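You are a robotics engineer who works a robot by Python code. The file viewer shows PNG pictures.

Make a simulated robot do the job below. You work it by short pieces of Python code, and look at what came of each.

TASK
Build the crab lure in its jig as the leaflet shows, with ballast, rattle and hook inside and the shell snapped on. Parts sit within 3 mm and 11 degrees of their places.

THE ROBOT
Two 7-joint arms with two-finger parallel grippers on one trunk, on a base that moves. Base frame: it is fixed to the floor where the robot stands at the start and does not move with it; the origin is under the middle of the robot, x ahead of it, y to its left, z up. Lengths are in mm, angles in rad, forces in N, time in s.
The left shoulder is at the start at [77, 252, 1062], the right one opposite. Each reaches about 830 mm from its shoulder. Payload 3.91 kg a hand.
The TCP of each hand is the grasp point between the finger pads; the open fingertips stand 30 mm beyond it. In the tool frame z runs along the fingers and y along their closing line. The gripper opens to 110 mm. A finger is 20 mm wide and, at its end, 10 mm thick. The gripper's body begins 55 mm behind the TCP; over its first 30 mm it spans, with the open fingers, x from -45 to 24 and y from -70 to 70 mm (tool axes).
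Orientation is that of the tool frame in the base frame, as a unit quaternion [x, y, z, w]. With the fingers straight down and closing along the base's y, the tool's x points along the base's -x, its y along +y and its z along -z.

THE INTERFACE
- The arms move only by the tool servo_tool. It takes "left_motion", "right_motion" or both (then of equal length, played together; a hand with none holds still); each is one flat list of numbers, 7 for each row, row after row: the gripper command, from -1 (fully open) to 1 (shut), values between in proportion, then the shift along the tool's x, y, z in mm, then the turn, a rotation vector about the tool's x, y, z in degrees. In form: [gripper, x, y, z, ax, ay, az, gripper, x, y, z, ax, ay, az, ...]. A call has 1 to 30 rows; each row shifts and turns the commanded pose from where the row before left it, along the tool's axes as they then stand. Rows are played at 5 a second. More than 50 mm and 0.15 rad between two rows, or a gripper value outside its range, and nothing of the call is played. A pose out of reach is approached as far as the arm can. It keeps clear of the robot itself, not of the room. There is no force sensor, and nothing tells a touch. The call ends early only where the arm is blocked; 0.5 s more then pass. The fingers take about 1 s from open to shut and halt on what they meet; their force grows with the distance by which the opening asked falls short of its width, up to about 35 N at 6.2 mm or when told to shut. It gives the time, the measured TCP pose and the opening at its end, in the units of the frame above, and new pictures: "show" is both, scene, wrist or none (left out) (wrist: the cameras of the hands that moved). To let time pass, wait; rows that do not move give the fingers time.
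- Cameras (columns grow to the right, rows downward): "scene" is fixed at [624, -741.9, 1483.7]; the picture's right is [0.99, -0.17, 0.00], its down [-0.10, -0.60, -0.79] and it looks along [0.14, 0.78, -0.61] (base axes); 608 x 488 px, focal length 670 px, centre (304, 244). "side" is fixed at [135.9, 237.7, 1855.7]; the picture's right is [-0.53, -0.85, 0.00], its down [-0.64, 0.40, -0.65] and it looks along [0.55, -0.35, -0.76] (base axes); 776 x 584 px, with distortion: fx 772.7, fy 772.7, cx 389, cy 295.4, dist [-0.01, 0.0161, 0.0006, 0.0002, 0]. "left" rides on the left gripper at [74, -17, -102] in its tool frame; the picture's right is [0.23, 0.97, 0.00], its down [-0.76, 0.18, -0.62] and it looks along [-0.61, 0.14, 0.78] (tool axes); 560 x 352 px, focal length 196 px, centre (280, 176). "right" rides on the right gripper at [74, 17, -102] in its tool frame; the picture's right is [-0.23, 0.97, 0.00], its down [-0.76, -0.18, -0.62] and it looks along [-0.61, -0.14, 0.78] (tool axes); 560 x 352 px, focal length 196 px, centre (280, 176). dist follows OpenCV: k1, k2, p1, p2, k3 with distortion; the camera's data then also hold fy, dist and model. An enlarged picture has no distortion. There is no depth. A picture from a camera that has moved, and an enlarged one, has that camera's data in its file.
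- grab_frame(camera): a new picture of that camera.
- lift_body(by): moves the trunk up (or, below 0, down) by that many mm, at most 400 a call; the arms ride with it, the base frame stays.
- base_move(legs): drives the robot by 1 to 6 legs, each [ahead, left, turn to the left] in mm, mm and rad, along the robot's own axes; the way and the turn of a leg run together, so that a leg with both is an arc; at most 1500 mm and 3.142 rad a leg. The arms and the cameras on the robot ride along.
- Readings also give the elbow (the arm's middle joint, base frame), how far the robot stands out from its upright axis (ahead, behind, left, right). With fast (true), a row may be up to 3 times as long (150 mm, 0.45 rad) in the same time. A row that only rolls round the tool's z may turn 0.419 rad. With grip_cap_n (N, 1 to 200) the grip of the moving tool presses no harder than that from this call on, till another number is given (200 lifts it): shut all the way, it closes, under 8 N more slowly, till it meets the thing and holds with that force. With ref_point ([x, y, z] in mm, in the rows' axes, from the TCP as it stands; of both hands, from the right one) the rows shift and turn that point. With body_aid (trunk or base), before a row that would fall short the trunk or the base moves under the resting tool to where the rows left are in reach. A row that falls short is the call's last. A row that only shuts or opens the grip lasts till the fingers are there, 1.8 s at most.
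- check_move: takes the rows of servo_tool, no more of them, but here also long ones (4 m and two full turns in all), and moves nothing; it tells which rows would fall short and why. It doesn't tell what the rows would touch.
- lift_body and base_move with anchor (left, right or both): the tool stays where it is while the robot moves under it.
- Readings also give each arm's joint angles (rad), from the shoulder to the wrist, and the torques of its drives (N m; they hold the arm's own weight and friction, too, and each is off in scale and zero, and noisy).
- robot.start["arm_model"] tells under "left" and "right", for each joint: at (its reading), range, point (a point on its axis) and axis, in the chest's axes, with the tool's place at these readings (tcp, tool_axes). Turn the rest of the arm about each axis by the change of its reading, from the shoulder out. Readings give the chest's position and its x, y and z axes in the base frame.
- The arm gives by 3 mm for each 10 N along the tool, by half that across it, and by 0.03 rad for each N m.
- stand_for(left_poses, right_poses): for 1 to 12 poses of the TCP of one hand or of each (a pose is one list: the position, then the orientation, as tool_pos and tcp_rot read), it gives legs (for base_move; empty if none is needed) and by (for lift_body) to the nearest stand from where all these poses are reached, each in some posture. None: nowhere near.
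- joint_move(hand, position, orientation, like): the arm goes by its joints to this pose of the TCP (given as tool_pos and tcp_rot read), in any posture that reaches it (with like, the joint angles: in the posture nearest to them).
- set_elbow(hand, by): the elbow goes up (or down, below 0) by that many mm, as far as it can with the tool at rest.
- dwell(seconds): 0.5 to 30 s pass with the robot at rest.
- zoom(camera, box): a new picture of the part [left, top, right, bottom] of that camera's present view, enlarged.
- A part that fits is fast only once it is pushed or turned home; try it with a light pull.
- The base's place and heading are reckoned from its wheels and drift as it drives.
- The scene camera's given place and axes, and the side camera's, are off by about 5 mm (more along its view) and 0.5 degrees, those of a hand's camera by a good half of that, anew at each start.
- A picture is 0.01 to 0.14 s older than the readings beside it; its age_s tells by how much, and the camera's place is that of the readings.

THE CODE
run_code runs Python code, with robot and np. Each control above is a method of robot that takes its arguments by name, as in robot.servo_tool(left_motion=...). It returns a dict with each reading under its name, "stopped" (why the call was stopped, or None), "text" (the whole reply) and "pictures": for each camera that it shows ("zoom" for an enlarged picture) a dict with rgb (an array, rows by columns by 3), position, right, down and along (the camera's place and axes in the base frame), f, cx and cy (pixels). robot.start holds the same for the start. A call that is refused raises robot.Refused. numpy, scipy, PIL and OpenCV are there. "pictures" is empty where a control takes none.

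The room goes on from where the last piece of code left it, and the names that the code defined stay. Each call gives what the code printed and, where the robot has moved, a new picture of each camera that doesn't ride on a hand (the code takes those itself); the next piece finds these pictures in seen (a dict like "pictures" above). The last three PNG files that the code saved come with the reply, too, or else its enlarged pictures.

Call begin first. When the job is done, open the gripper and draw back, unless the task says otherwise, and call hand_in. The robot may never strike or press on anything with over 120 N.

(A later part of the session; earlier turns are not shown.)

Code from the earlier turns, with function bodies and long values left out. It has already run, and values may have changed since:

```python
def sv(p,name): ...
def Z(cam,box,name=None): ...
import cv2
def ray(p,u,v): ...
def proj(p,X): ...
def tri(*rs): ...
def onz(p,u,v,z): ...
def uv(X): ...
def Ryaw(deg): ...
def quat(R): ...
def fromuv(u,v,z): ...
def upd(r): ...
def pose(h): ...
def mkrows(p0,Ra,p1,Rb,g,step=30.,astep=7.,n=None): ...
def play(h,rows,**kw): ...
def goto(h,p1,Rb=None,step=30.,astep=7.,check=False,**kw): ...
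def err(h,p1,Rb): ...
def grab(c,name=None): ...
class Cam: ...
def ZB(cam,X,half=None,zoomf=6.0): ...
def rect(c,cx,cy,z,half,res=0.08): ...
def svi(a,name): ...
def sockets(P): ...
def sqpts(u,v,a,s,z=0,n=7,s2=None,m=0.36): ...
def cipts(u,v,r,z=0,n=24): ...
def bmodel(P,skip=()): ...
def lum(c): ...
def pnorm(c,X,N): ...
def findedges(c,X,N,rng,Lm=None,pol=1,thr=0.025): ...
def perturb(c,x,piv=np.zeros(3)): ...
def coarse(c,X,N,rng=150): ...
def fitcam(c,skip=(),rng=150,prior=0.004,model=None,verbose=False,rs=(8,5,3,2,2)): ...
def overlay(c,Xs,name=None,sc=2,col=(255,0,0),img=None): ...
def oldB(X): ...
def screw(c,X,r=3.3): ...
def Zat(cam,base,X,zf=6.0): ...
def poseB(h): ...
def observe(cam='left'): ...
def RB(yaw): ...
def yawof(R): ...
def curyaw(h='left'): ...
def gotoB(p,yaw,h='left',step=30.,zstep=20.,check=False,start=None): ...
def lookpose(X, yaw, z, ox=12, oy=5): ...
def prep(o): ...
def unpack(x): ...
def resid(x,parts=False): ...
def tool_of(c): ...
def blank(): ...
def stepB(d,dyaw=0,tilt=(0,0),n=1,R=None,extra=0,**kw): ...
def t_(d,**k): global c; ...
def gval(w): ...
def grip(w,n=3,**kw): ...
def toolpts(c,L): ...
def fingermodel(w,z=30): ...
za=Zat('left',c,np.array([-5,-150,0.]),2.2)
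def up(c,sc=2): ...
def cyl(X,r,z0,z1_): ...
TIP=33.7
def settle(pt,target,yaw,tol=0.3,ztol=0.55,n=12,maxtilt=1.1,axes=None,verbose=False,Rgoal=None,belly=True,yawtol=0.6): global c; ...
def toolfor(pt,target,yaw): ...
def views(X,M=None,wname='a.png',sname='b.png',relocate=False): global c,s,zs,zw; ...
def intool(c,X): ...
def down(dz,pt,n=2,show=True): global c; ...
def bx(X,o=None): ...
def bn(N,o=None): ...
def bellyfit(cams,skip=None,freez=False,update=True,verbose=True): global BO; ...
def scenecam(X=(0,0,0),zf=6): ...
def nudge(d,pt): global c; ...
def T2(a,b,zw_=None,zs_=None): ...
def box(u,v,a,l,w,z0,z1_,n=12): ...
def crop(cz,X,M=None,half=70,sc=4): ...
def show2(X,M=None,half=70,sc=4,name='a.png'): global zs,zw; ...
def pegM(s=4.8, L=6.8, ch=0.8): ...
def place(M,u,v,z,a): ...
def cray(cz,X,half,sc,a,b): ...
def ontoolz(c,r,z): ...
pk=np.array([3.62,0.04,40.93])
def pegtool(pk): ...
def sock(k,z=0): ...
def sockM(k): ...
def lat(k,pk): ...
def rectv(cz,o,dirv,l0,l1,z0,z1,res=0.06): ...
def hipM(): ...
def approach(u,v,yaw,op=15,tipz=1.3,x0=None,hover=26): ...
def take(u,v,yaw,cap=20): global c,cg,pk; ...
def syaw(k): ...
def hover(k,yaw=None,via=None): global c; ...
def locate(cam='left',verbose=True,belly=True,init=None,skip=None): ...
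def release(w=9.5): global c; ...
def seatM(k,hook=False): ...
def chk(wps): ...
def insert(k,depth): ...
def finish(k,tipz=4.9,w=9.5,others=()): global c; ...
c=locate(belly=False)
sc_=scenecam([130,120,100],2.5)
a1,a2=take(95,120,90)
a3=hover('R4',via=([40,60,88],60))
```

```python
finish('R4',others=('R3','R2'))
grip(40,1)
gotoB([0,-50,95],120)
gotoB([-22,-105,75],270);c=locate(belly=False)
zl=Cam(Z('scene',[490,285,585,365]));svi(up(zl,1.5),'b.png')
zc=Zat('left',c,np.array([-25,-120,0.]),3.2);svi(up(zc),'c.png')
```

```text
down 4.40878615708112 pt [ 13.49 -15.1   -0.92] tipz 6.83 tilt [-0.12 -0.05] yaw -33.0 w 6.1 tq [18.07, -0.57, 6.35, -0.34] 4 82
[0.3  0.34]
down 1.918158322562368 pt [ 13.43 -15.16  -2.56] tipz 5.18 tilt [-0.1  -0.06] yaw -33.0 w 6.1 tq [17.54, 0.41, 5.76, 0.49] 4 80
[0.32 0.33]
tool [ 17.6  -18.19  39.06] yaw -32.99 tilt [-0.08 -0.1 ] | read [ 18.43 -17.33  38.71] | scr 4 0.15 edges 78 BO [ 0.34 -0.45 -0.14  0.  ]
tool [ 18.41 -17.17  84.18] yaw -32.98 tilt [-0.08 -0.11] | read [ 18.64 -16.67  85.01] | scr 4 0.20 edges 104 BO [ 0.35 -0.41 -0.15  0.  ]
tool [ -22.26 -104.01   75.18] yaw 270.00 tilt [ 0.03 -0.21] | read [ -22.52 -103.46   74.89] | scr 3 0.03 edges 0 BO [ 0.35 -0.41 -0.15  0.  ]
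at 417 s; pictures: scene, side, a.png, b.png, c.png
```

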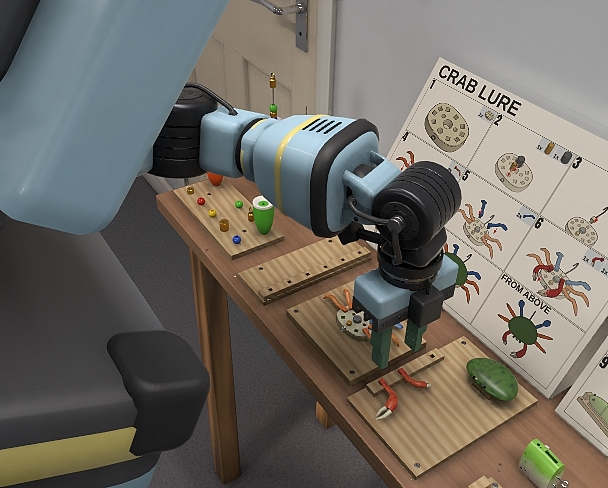

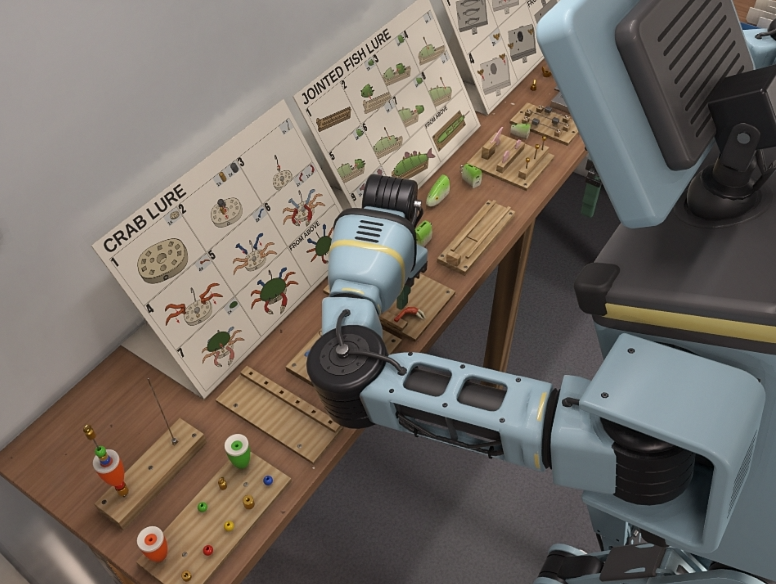

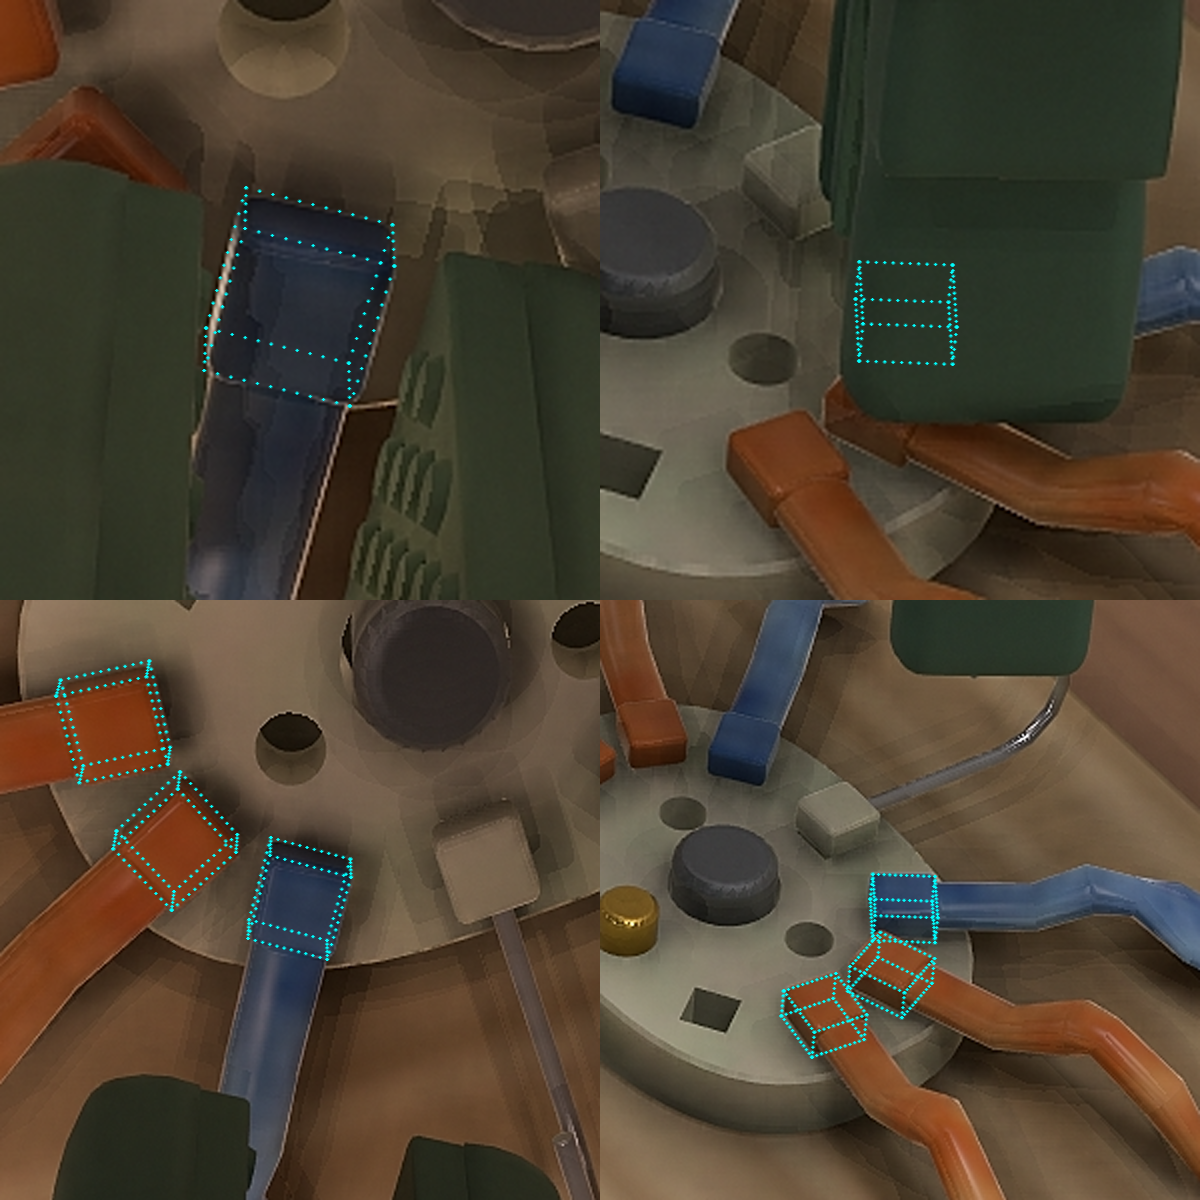

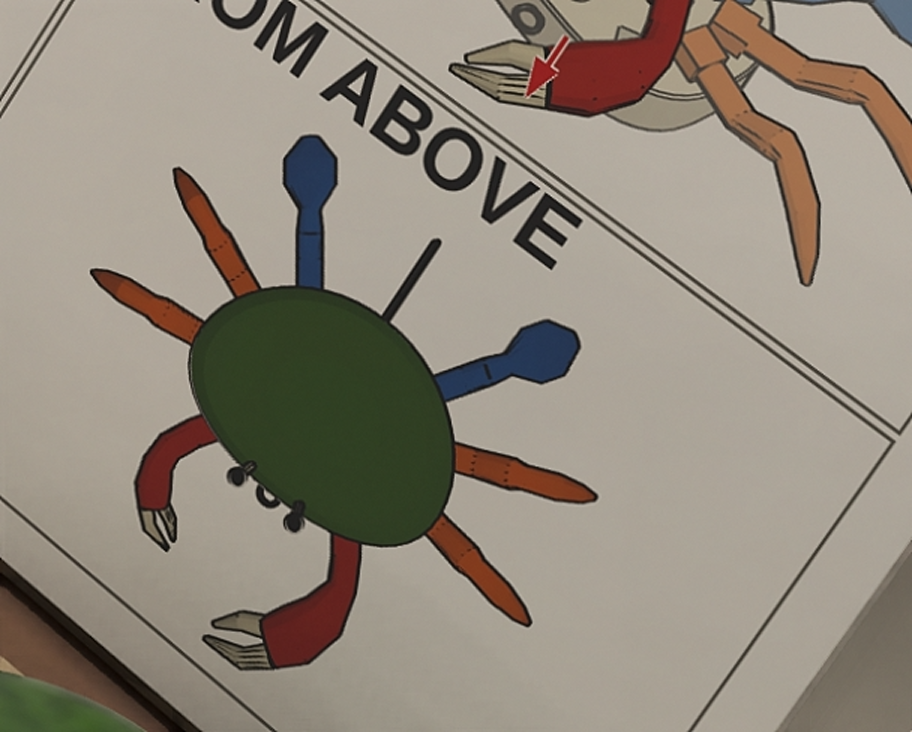

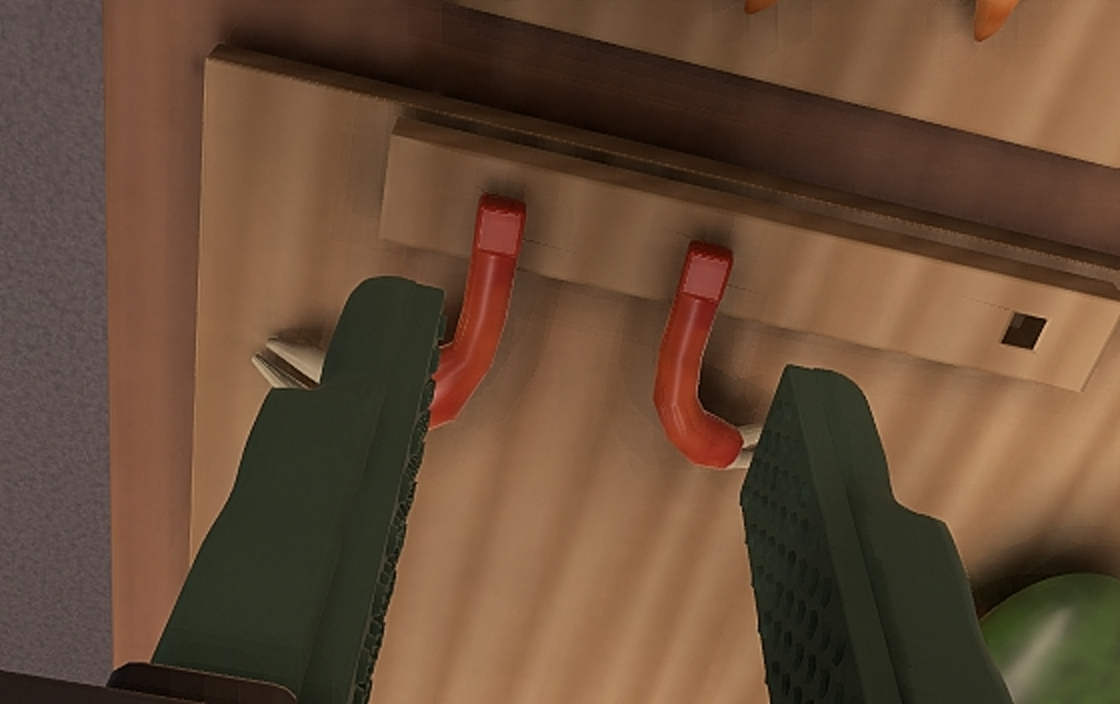

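```python
im=rect(za,-25,-122,-1.5,42,0.08);n=im.shape[0]
def gp(u,v): return (int(n/2-(v+122)/0.08),int(n/2-(u+25)/0.08))
for u0 in(-38,-6):
    for sg in(-1,1):
        cv2.rectangle(im,gp(u0+sg*3.3,-102+3.7),gp(u0+sg*13.3,-102-15.7),(0,255,255),1)
    cv2.rectangle(im,gp(u0-2.5,-99.5),gp(u0+2.5,-104.5),(255,255,0),1)
svi(im,'a.png')
M=np.vstack([place(hipM(),u0,-102,-4,270) for u0 in(-38,-6)])
zs=scenecam([-22,-110,0]);zw=Zat('left',c,np.array([-22,-102,0.]))
svi(np.hstack([crop(zw,[-38,-102,-1],M,50,6),crop(zs,[-38,-102,-1],M,50,6)]),'b.png')
svi(np.hstack([crop(zw,[-6,-102,-1],M,50,6),crop(zs,[-6,-102,-1],M,50,6)]),'c.png')
```

```text
at 417 s; pictures: a.png, b.png, c.png
```

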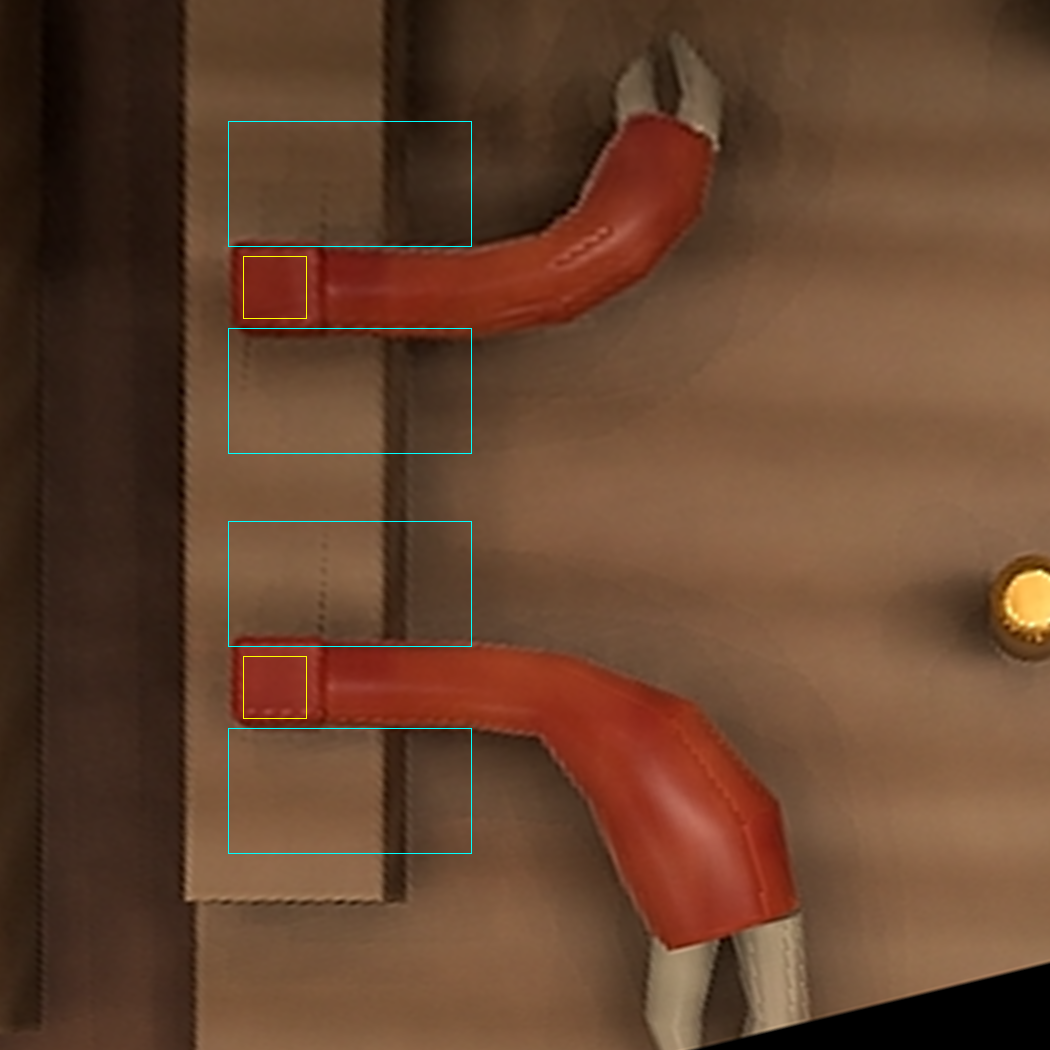

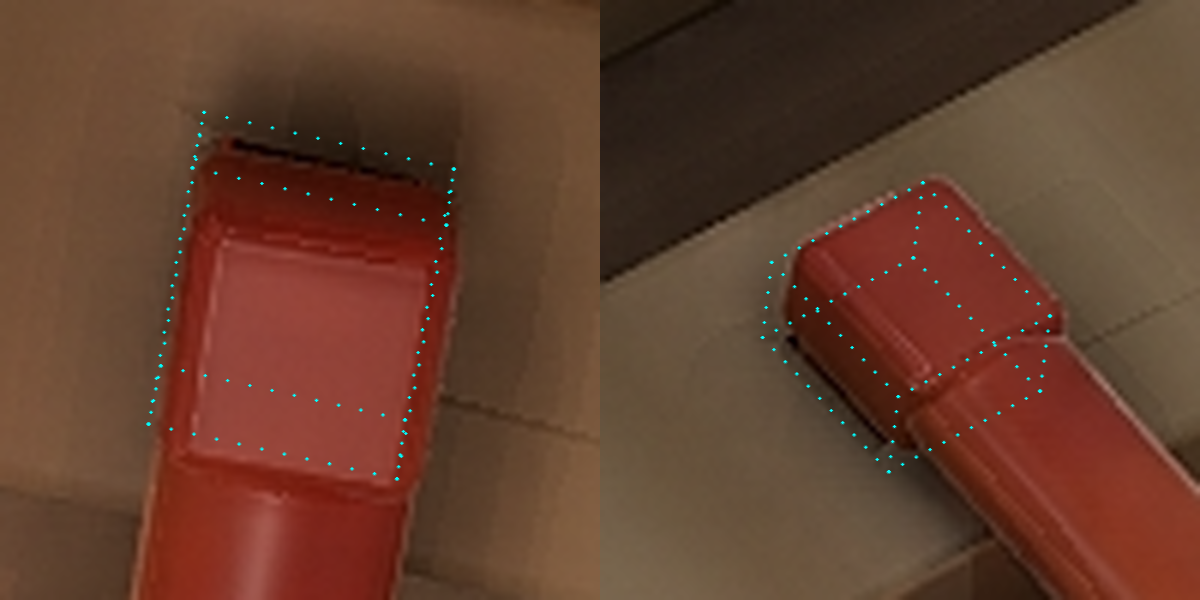

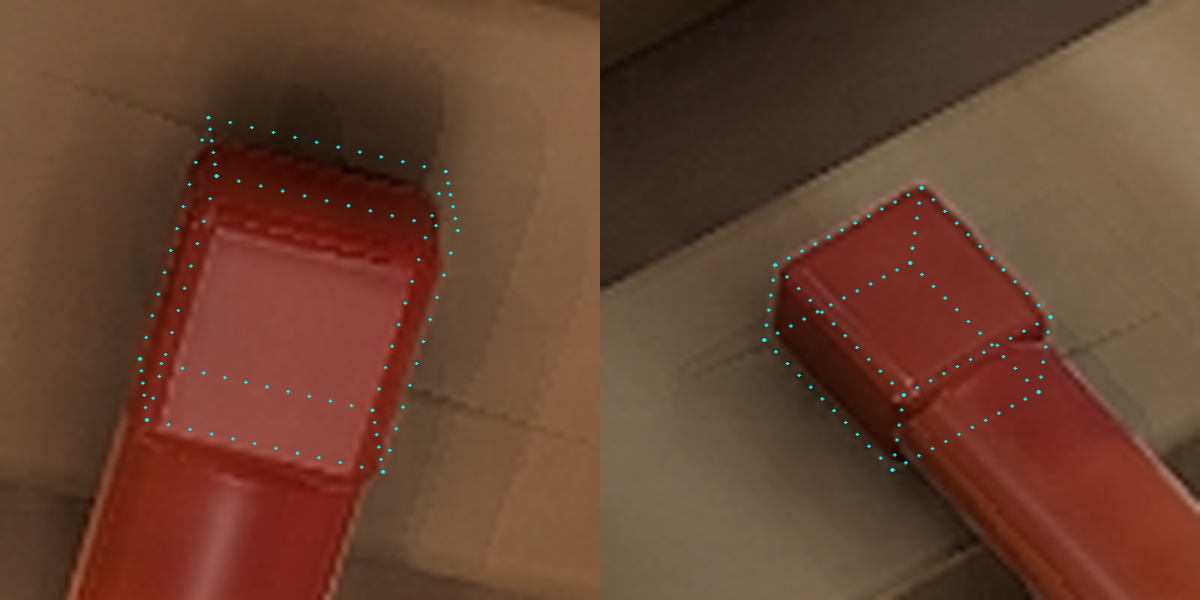

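```python
a0=approach(-6.15,-102.1,270,tipz=1.6,x0=6.5,op=14);a1,a2=take(-6.1,-102.05,270)
svi(np.vstack([a0,a1]),'b.png')
a3=hover('L1',via=([-10,-50,88],210));svi(np.vstack([a2,a3]),'a.png')
```

```text
settled after 2 err [ 0.05  0.39 -0.43] rot [ 0.26  0.08 -0.04] scr 3 0.04 edges 0
settled after 3 err [ 0.02  0.06 -0.36] rot [ 0.26  0.1  -0.04] scr 3 0.03 edges 0
w 6.1
tool [  -6.29 -108.46   31.77] yaw 270.04 tilt [-0.26 -0.05] | read [  -6.45 -108.55   31.48] | scr 3 0.04 edges 0 BO [ 0.35 -0.41 -0.15  0.  ]
pk [ 6.6   0.03 41.74]
tool [  -6.43 -108.14   62.39] yaw 270.03 tilt [-0.25 -0.05] | read [  -6.67 -108.35   62.58] | scr 3 0.07 edges 0 BO [ 0.35 -0.41 -0.15  0.  ]
w 6.1
tool [-17.57  19.33  73.95] yaw 144.88 tilt [-0.01 -0.18] | read [-17.44  20.08  73.45] | scr 4 0.05 edges 104 BO [ 0.41 -0.36 -0.14  0.  ]
settled after 2 err [-0.45  0.39 -0.18] rot [ 0.01  0.21 -0.14] scr 3 0.06 edges 98
settled after 3 err [-0.25 -0.08 -0.16] rot [-0.27 -0.2  -0.12] scr 3 0.08 edges 88
BO [ 0.36 -0.38 -0.13  0.  ] j7 0.44
at 439 s; pictures: scene, side, b.png, a.png
```

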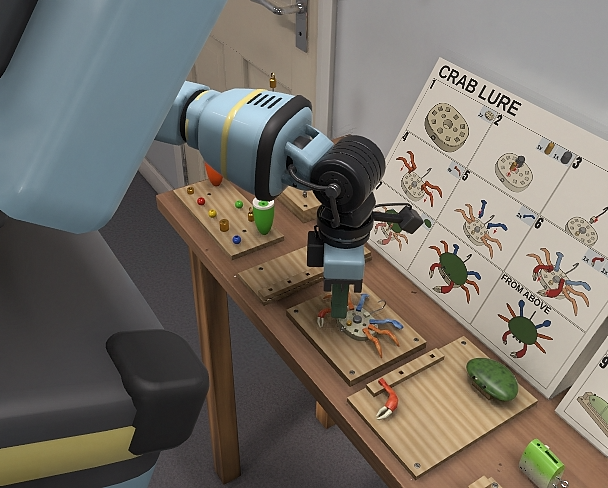

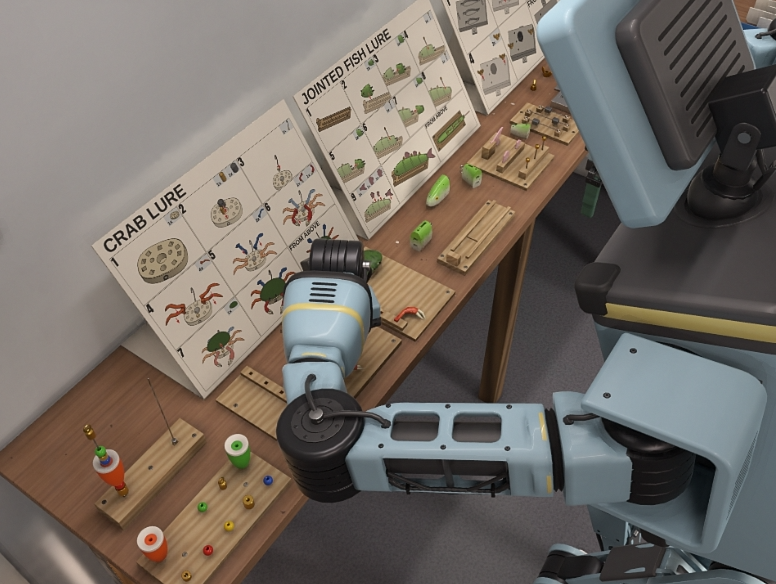

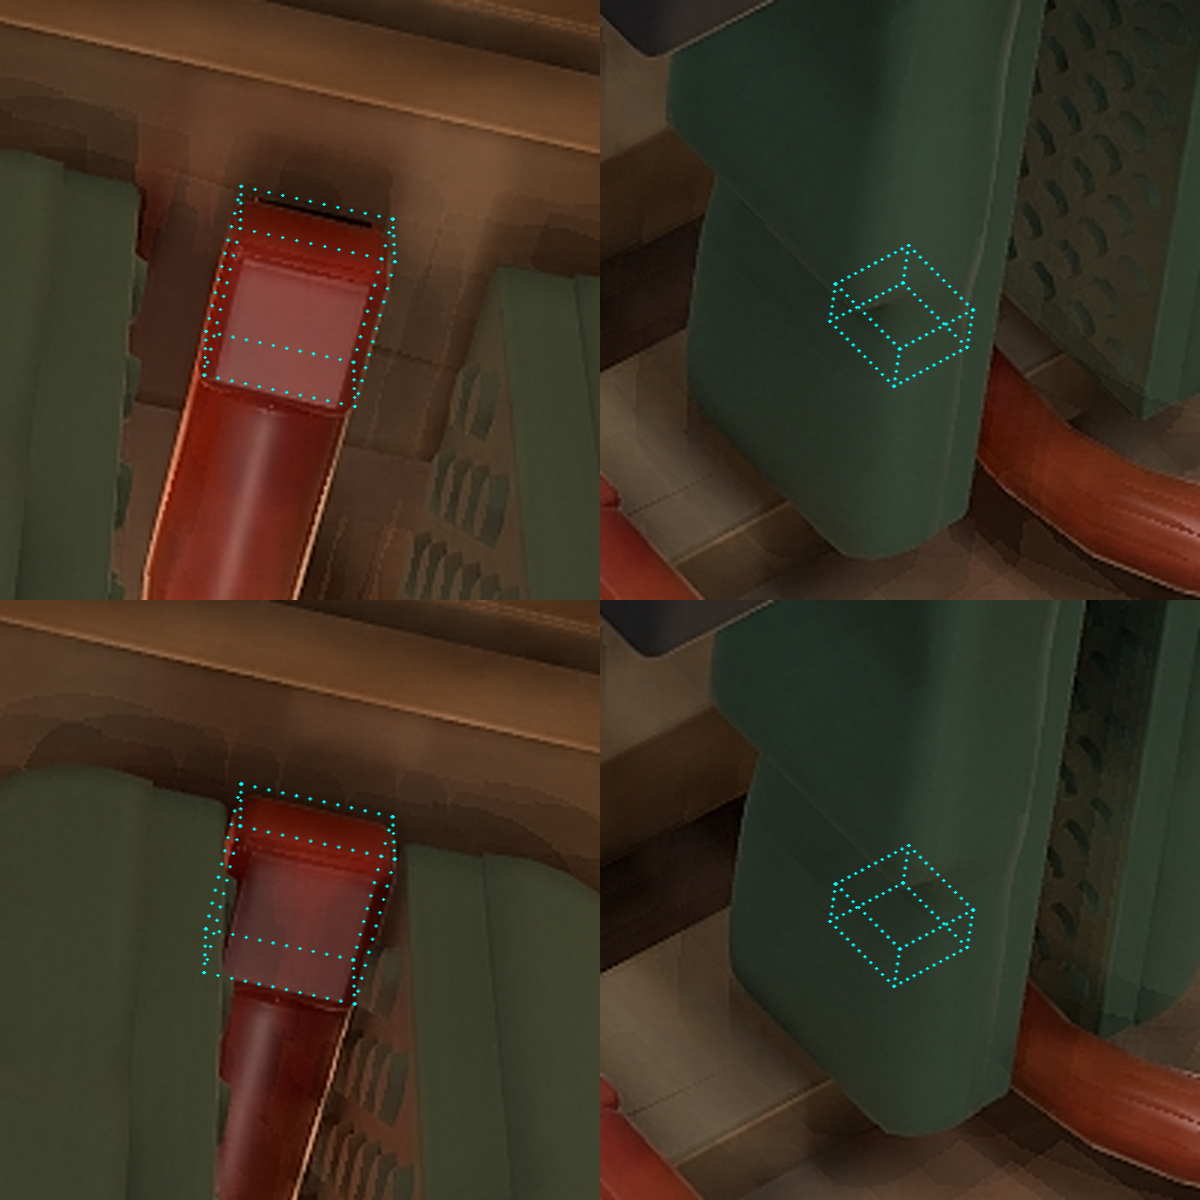

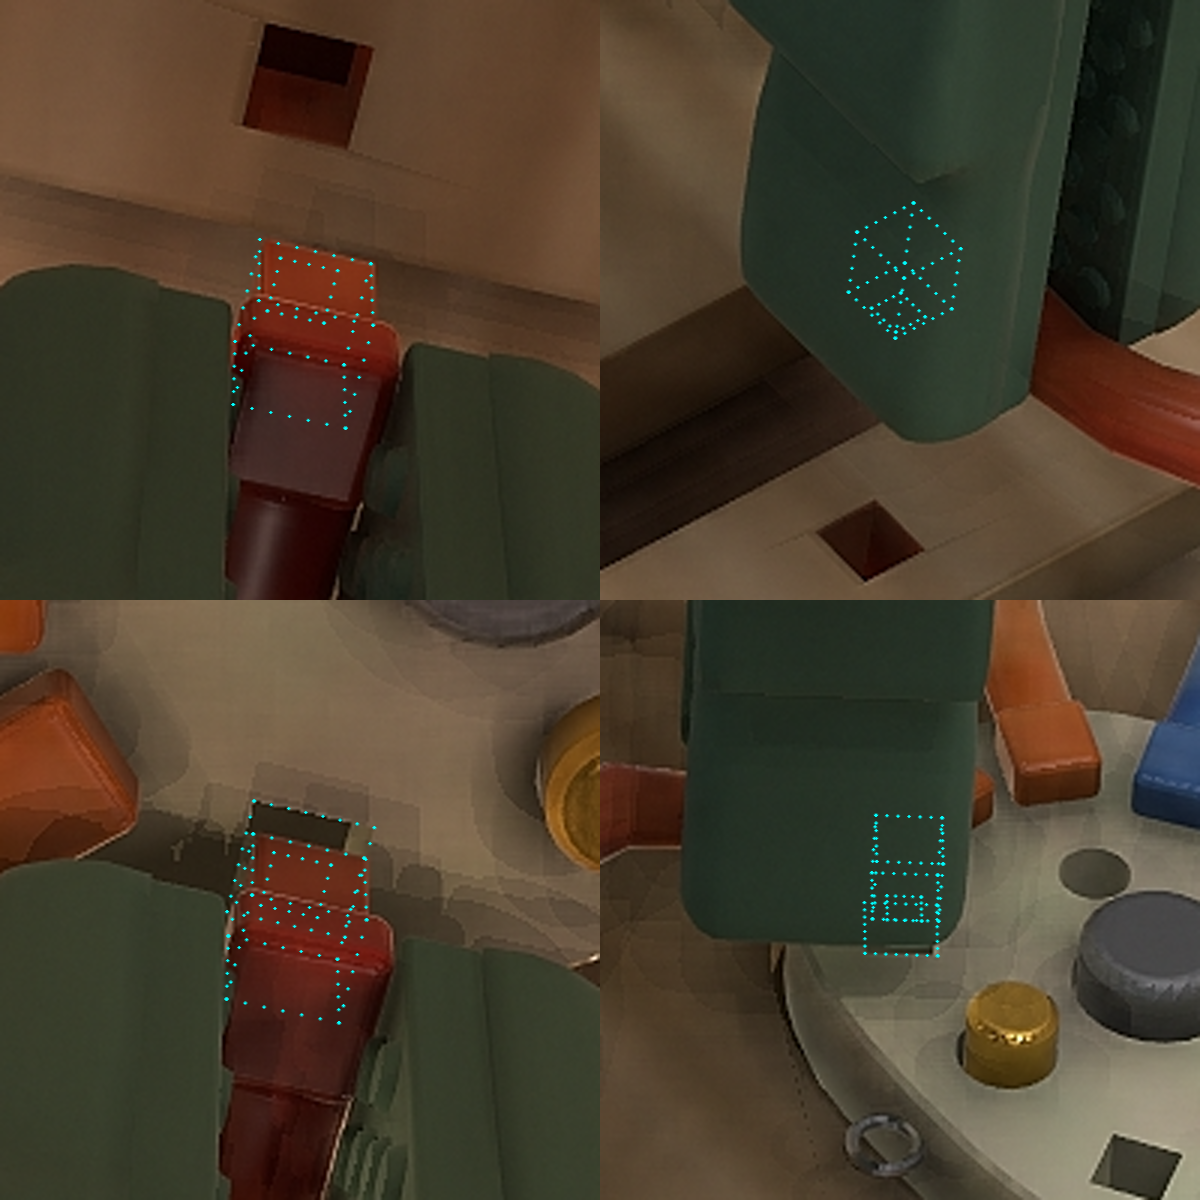

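```python
finish('L1',tipz=4.5,others=('L2','L3'))
```

```text
down 4.462937762717327 pt [-12.22  14.64  -1.46] tipz 6.63 tilt [0.31 0.25] yaw 145.0 w 6.1 tq [17.2, -0.79, 6.57, -0.19] 3 76
[-0.27  0.07]
down 2.0813781001286173 pt [-12.32  14.52  -2.94] tipz 5.12 tilt [0.27 0.12] yaw 145.0 w 6.1 tq [16.05, 0.51, 5.78, 0.28] 3 76
[-0.15  0.21]
tool [-17.64  18.12  38.97] yaw 144.97 tilt [0.26 0.14] | read [-18.53  17.62  39.45] | scr 3 0.03 edges 76 BO [-0.1   0.33 -1.85  0.  ]
tool [-17.87  17.85  83.  ] yaw 145.00 tilt [0.29 0.15] | read [-18.47  17.69  83.35] | scr 5 0.30 edges 76 BO [-0.05  0.34 -1.85  0.  ]
at 445 s; pictures: scene, side, a.png
```

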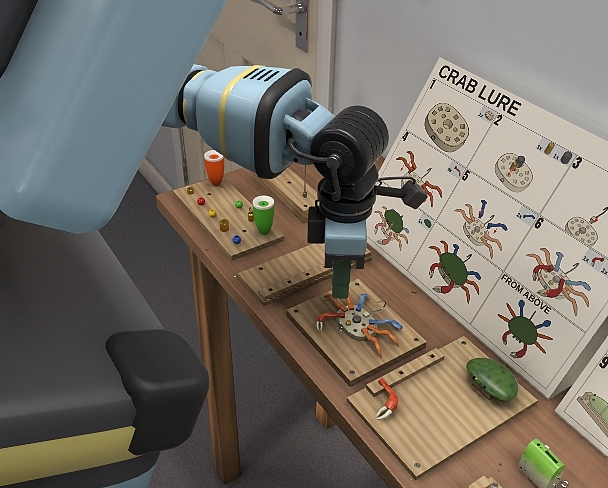

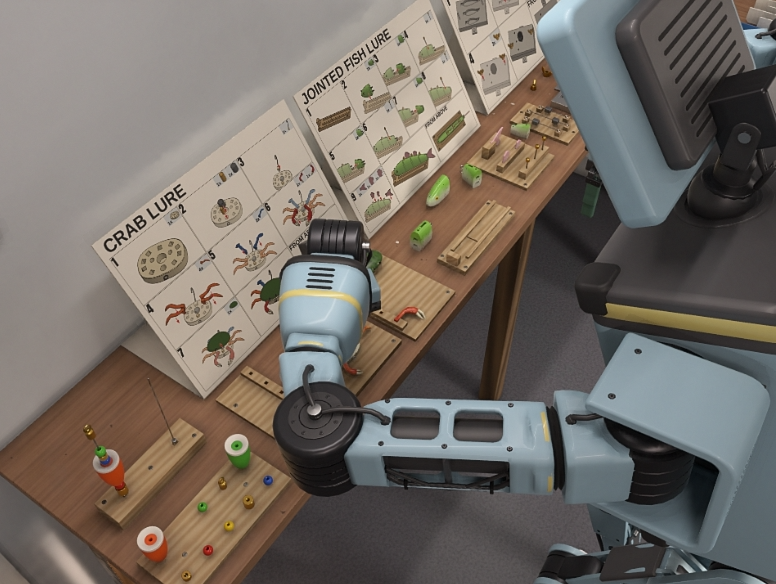

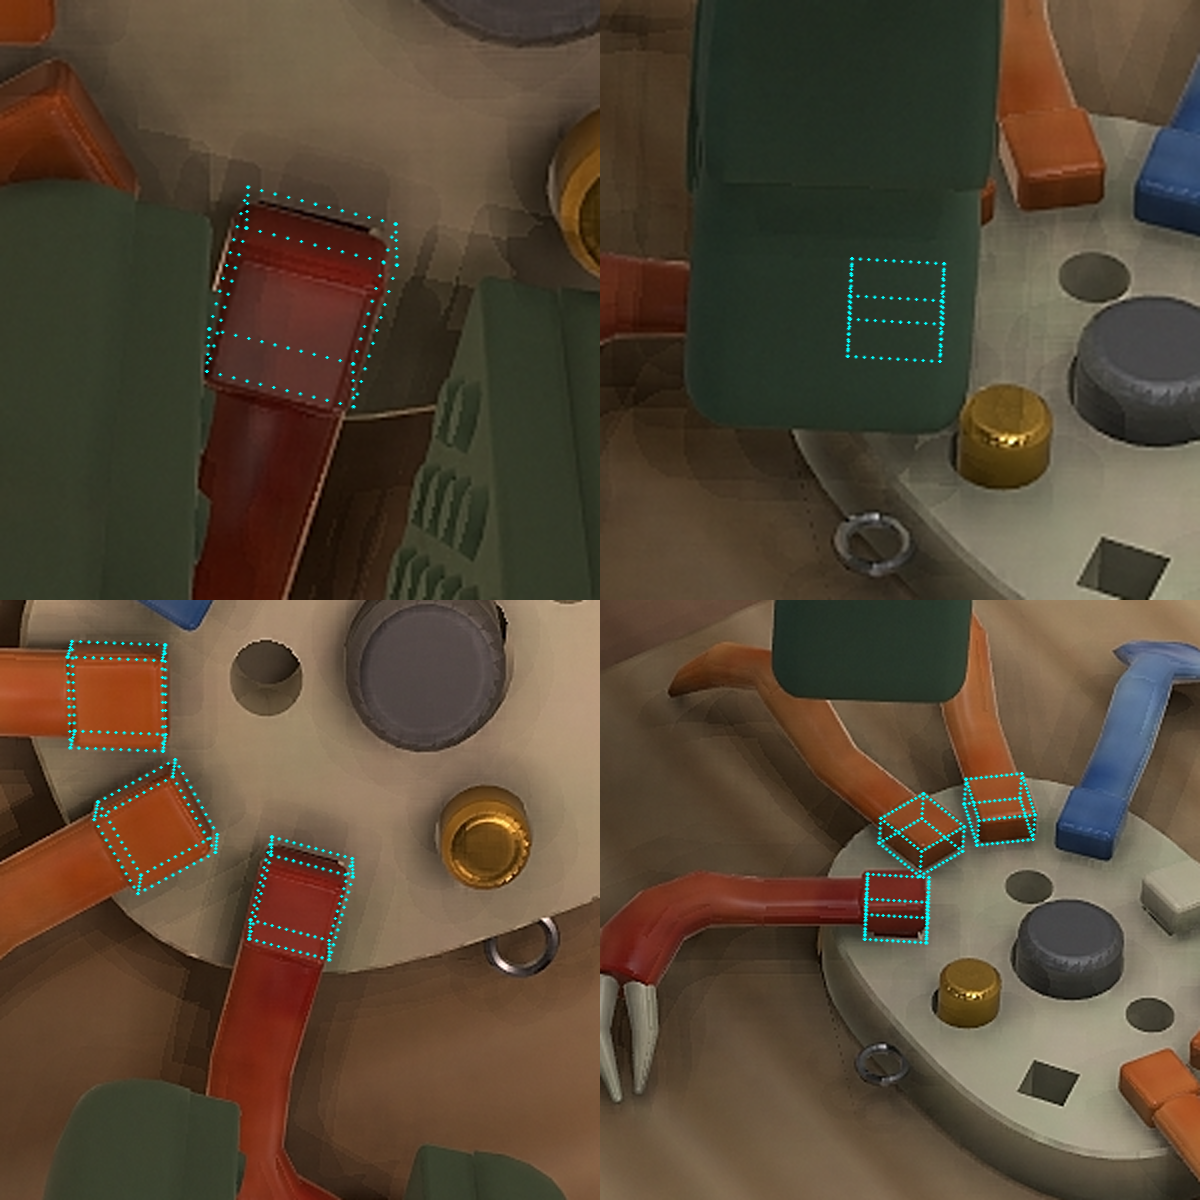

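```python
gotoB([-25,-50,90],210)
a0=approach(-37.8,-102.1,270,tipz=1.5,x0=6.5,op=14);a1,a2=take(-37.9,-102.05,270,cap=25)
svi(np.vstack([a0,a1]),'b.png')
a3=hover('R1',via=([-25,-50,88],235));svi(np.vstack([a2,a3]),'a.png')
```

```text
settled after 3 err [-0.04 -0.22 -0.38] rot [-0.03  0.13 -0.3 ] scr 3 0.14 edges 0
settled after 1 err [ 0.06 -0.54  0.39] rot [-0.06  0.15 -0.31] scr 3 0.15 edges 0
w 5.9
tool [ -37.87 -108.05   30.85] yaw 270.33 tilt [ 0.06 -0.15] | read [ -38.44 -109.2    29.99] | scr 3 0.16 edges 0 BO [-0.05  0.34 -1.85  0.  ]
pk [ 5.96  0.03 40.85]
tool [ -38.81 -107.44   61.72] yaw 270.30 tilt [ 0.02 -0.16] | read [ -39.54 -107.53   60.59] | scr 3 0.20 edges 0 BO [-0.05  0.34 -1.85  0.  ]
w 5.9
tool [-17.98 -16.78  72.47] yaw 213.40 tilt [0.11 0.15] | read [-18.19 -17.4   73.33] | scr 3 0.05 edges 76 BO [-0.07  0.32 -1.83  0.  ]
settled after 1 err [ 0.47 -0.36  0.08] rot [-0.06 -0.21 -0.17] scr 3 0.10 edges 70
settled after 7 err [-0.14 -0.2  -0.39] rot [ 0.1   0.12 -0.14] scr 3 0.03 edges 56
BO [-0.08  0.29 -1.82  0.  ] j7 1.684
at 470 s; pictures: scene, side, b.png, a.png
```

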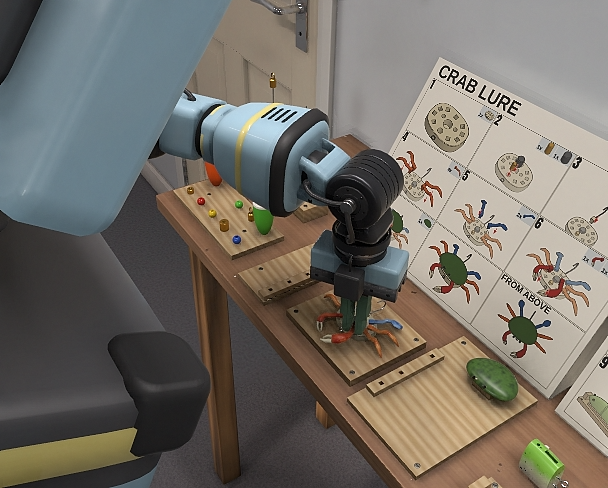

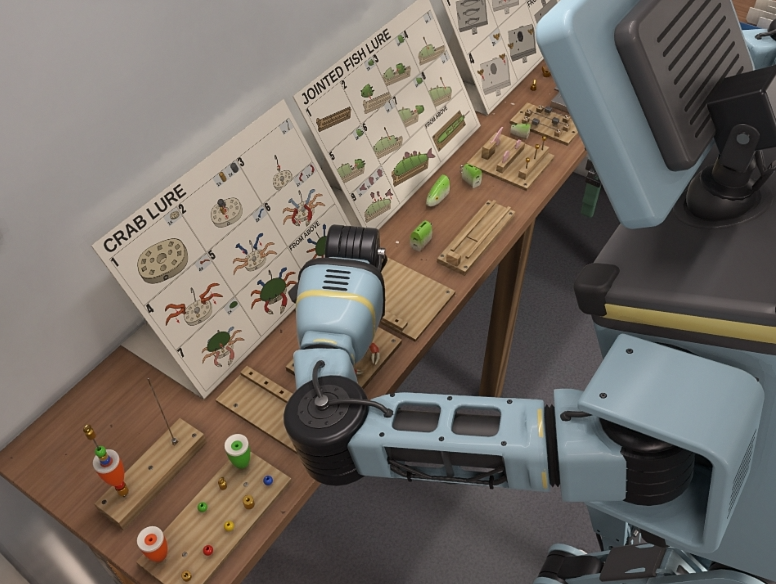

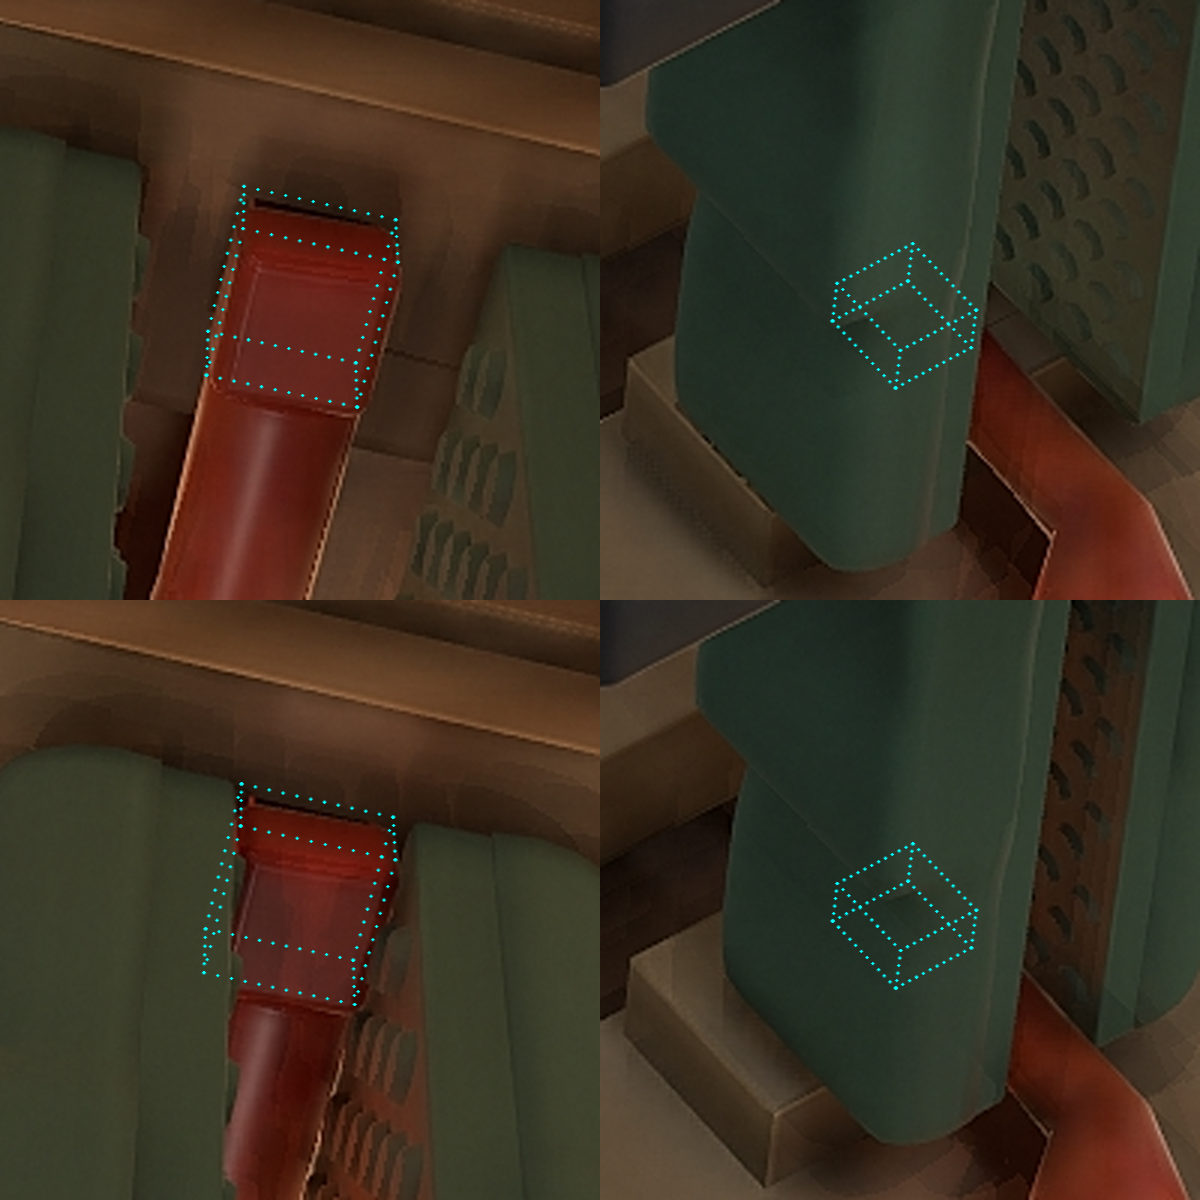

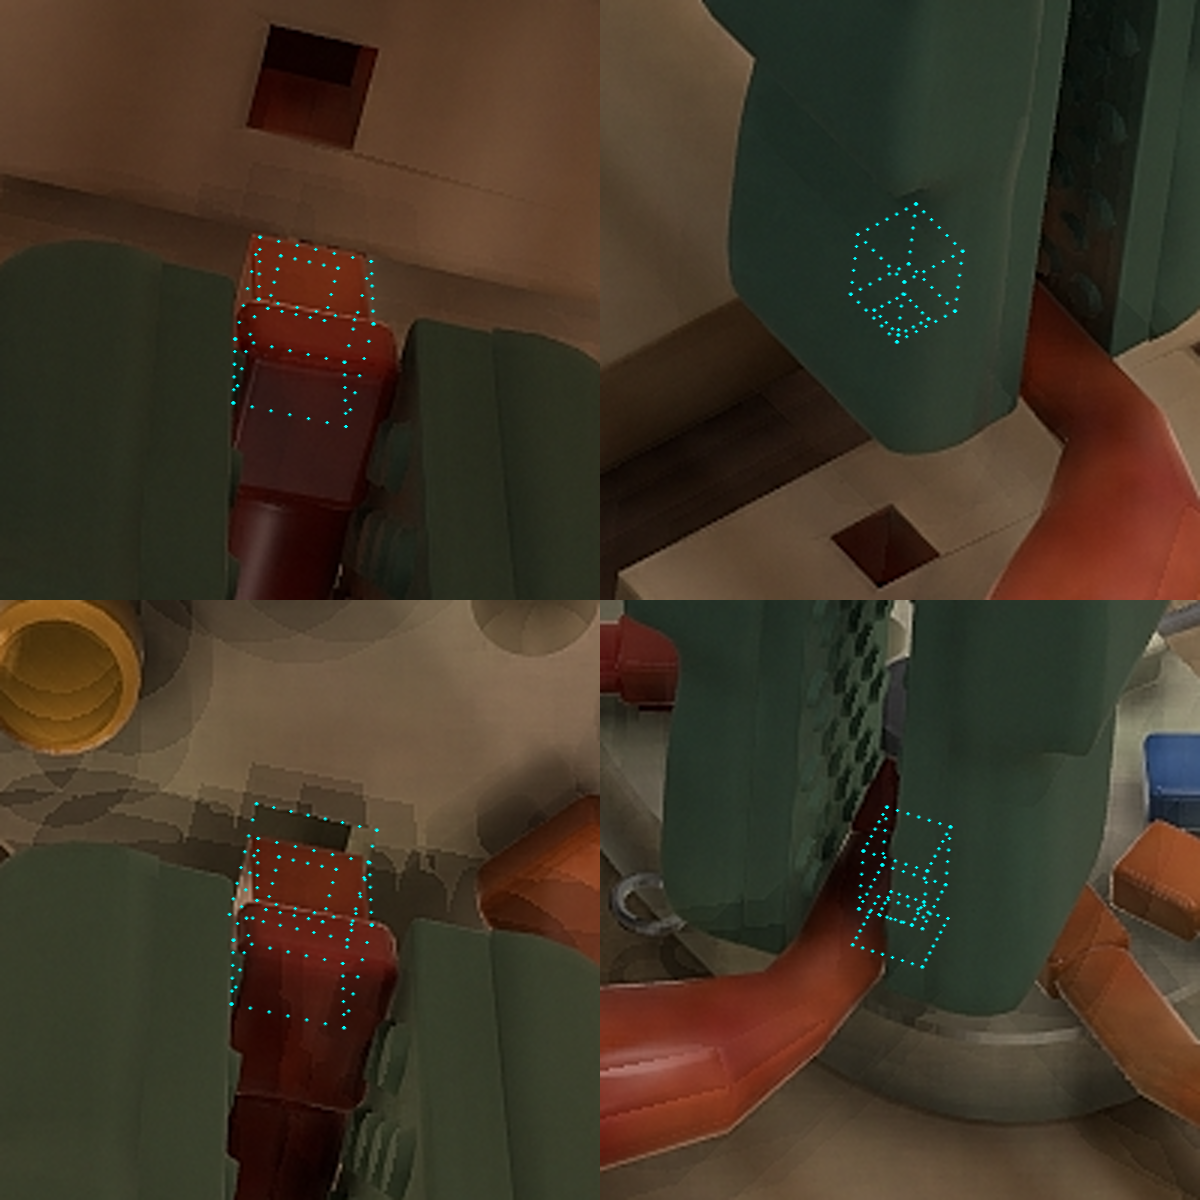

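```python
pk[1]=-0.3
settle(pk,sock('R1',3),syaw('R1'),tol=.3,maxtilt=.6,n=14)
svi(show2(sock('R1',3),np.vstack([toolpts(c,pegtool(pk)),sockM('R1')]),100,3,None),'b.png')
finish('R1',tipz=4.6,others=('R2','L1'))
```

```text
not settled
settled after 13 err [ 0.27  0.36 -0.27] rot [ 0.3   0.26 -0.19] scr 3 0.05 edges 10
down 4.57176350320051 pt [-14.09 -14.24  -1.57] tipz 5.57 tilt [-0.24 -0.33] yaw 213.4 w 5.9 tq [16.6, -0.03, 6.5, 0.75] 3 9
[2.41 4.2 ]
down 0.9869977097106517 pt [-14.06 -14.25  -2.06] tipz 5.08 tilt [-0.26 -0.33] yaw 213.4 w 5.9 tq [16.26, -0.33, 5.87, 1.0] 3 4
[3.14 3.74]
tool [-18.97 -17.49  38.98] yaw 213.39 tilt [-0.27  0.02] | read [-20.09 -18.2   38.73] | scr 3 0.11 edges 6 BO [ 3.75  2.96 -0.96  0.  ]
tool [-18.18 -17.93  83.16] yaw 213.37 tilt [-0.4   0.08] | read [-18.   -18.25  82.73] | scr 3 0.09 edges 3 BO [ 6.19  0.26 -1.4   0.  ]
at 487 s; pictures: scene, side, b.png, a.png
```

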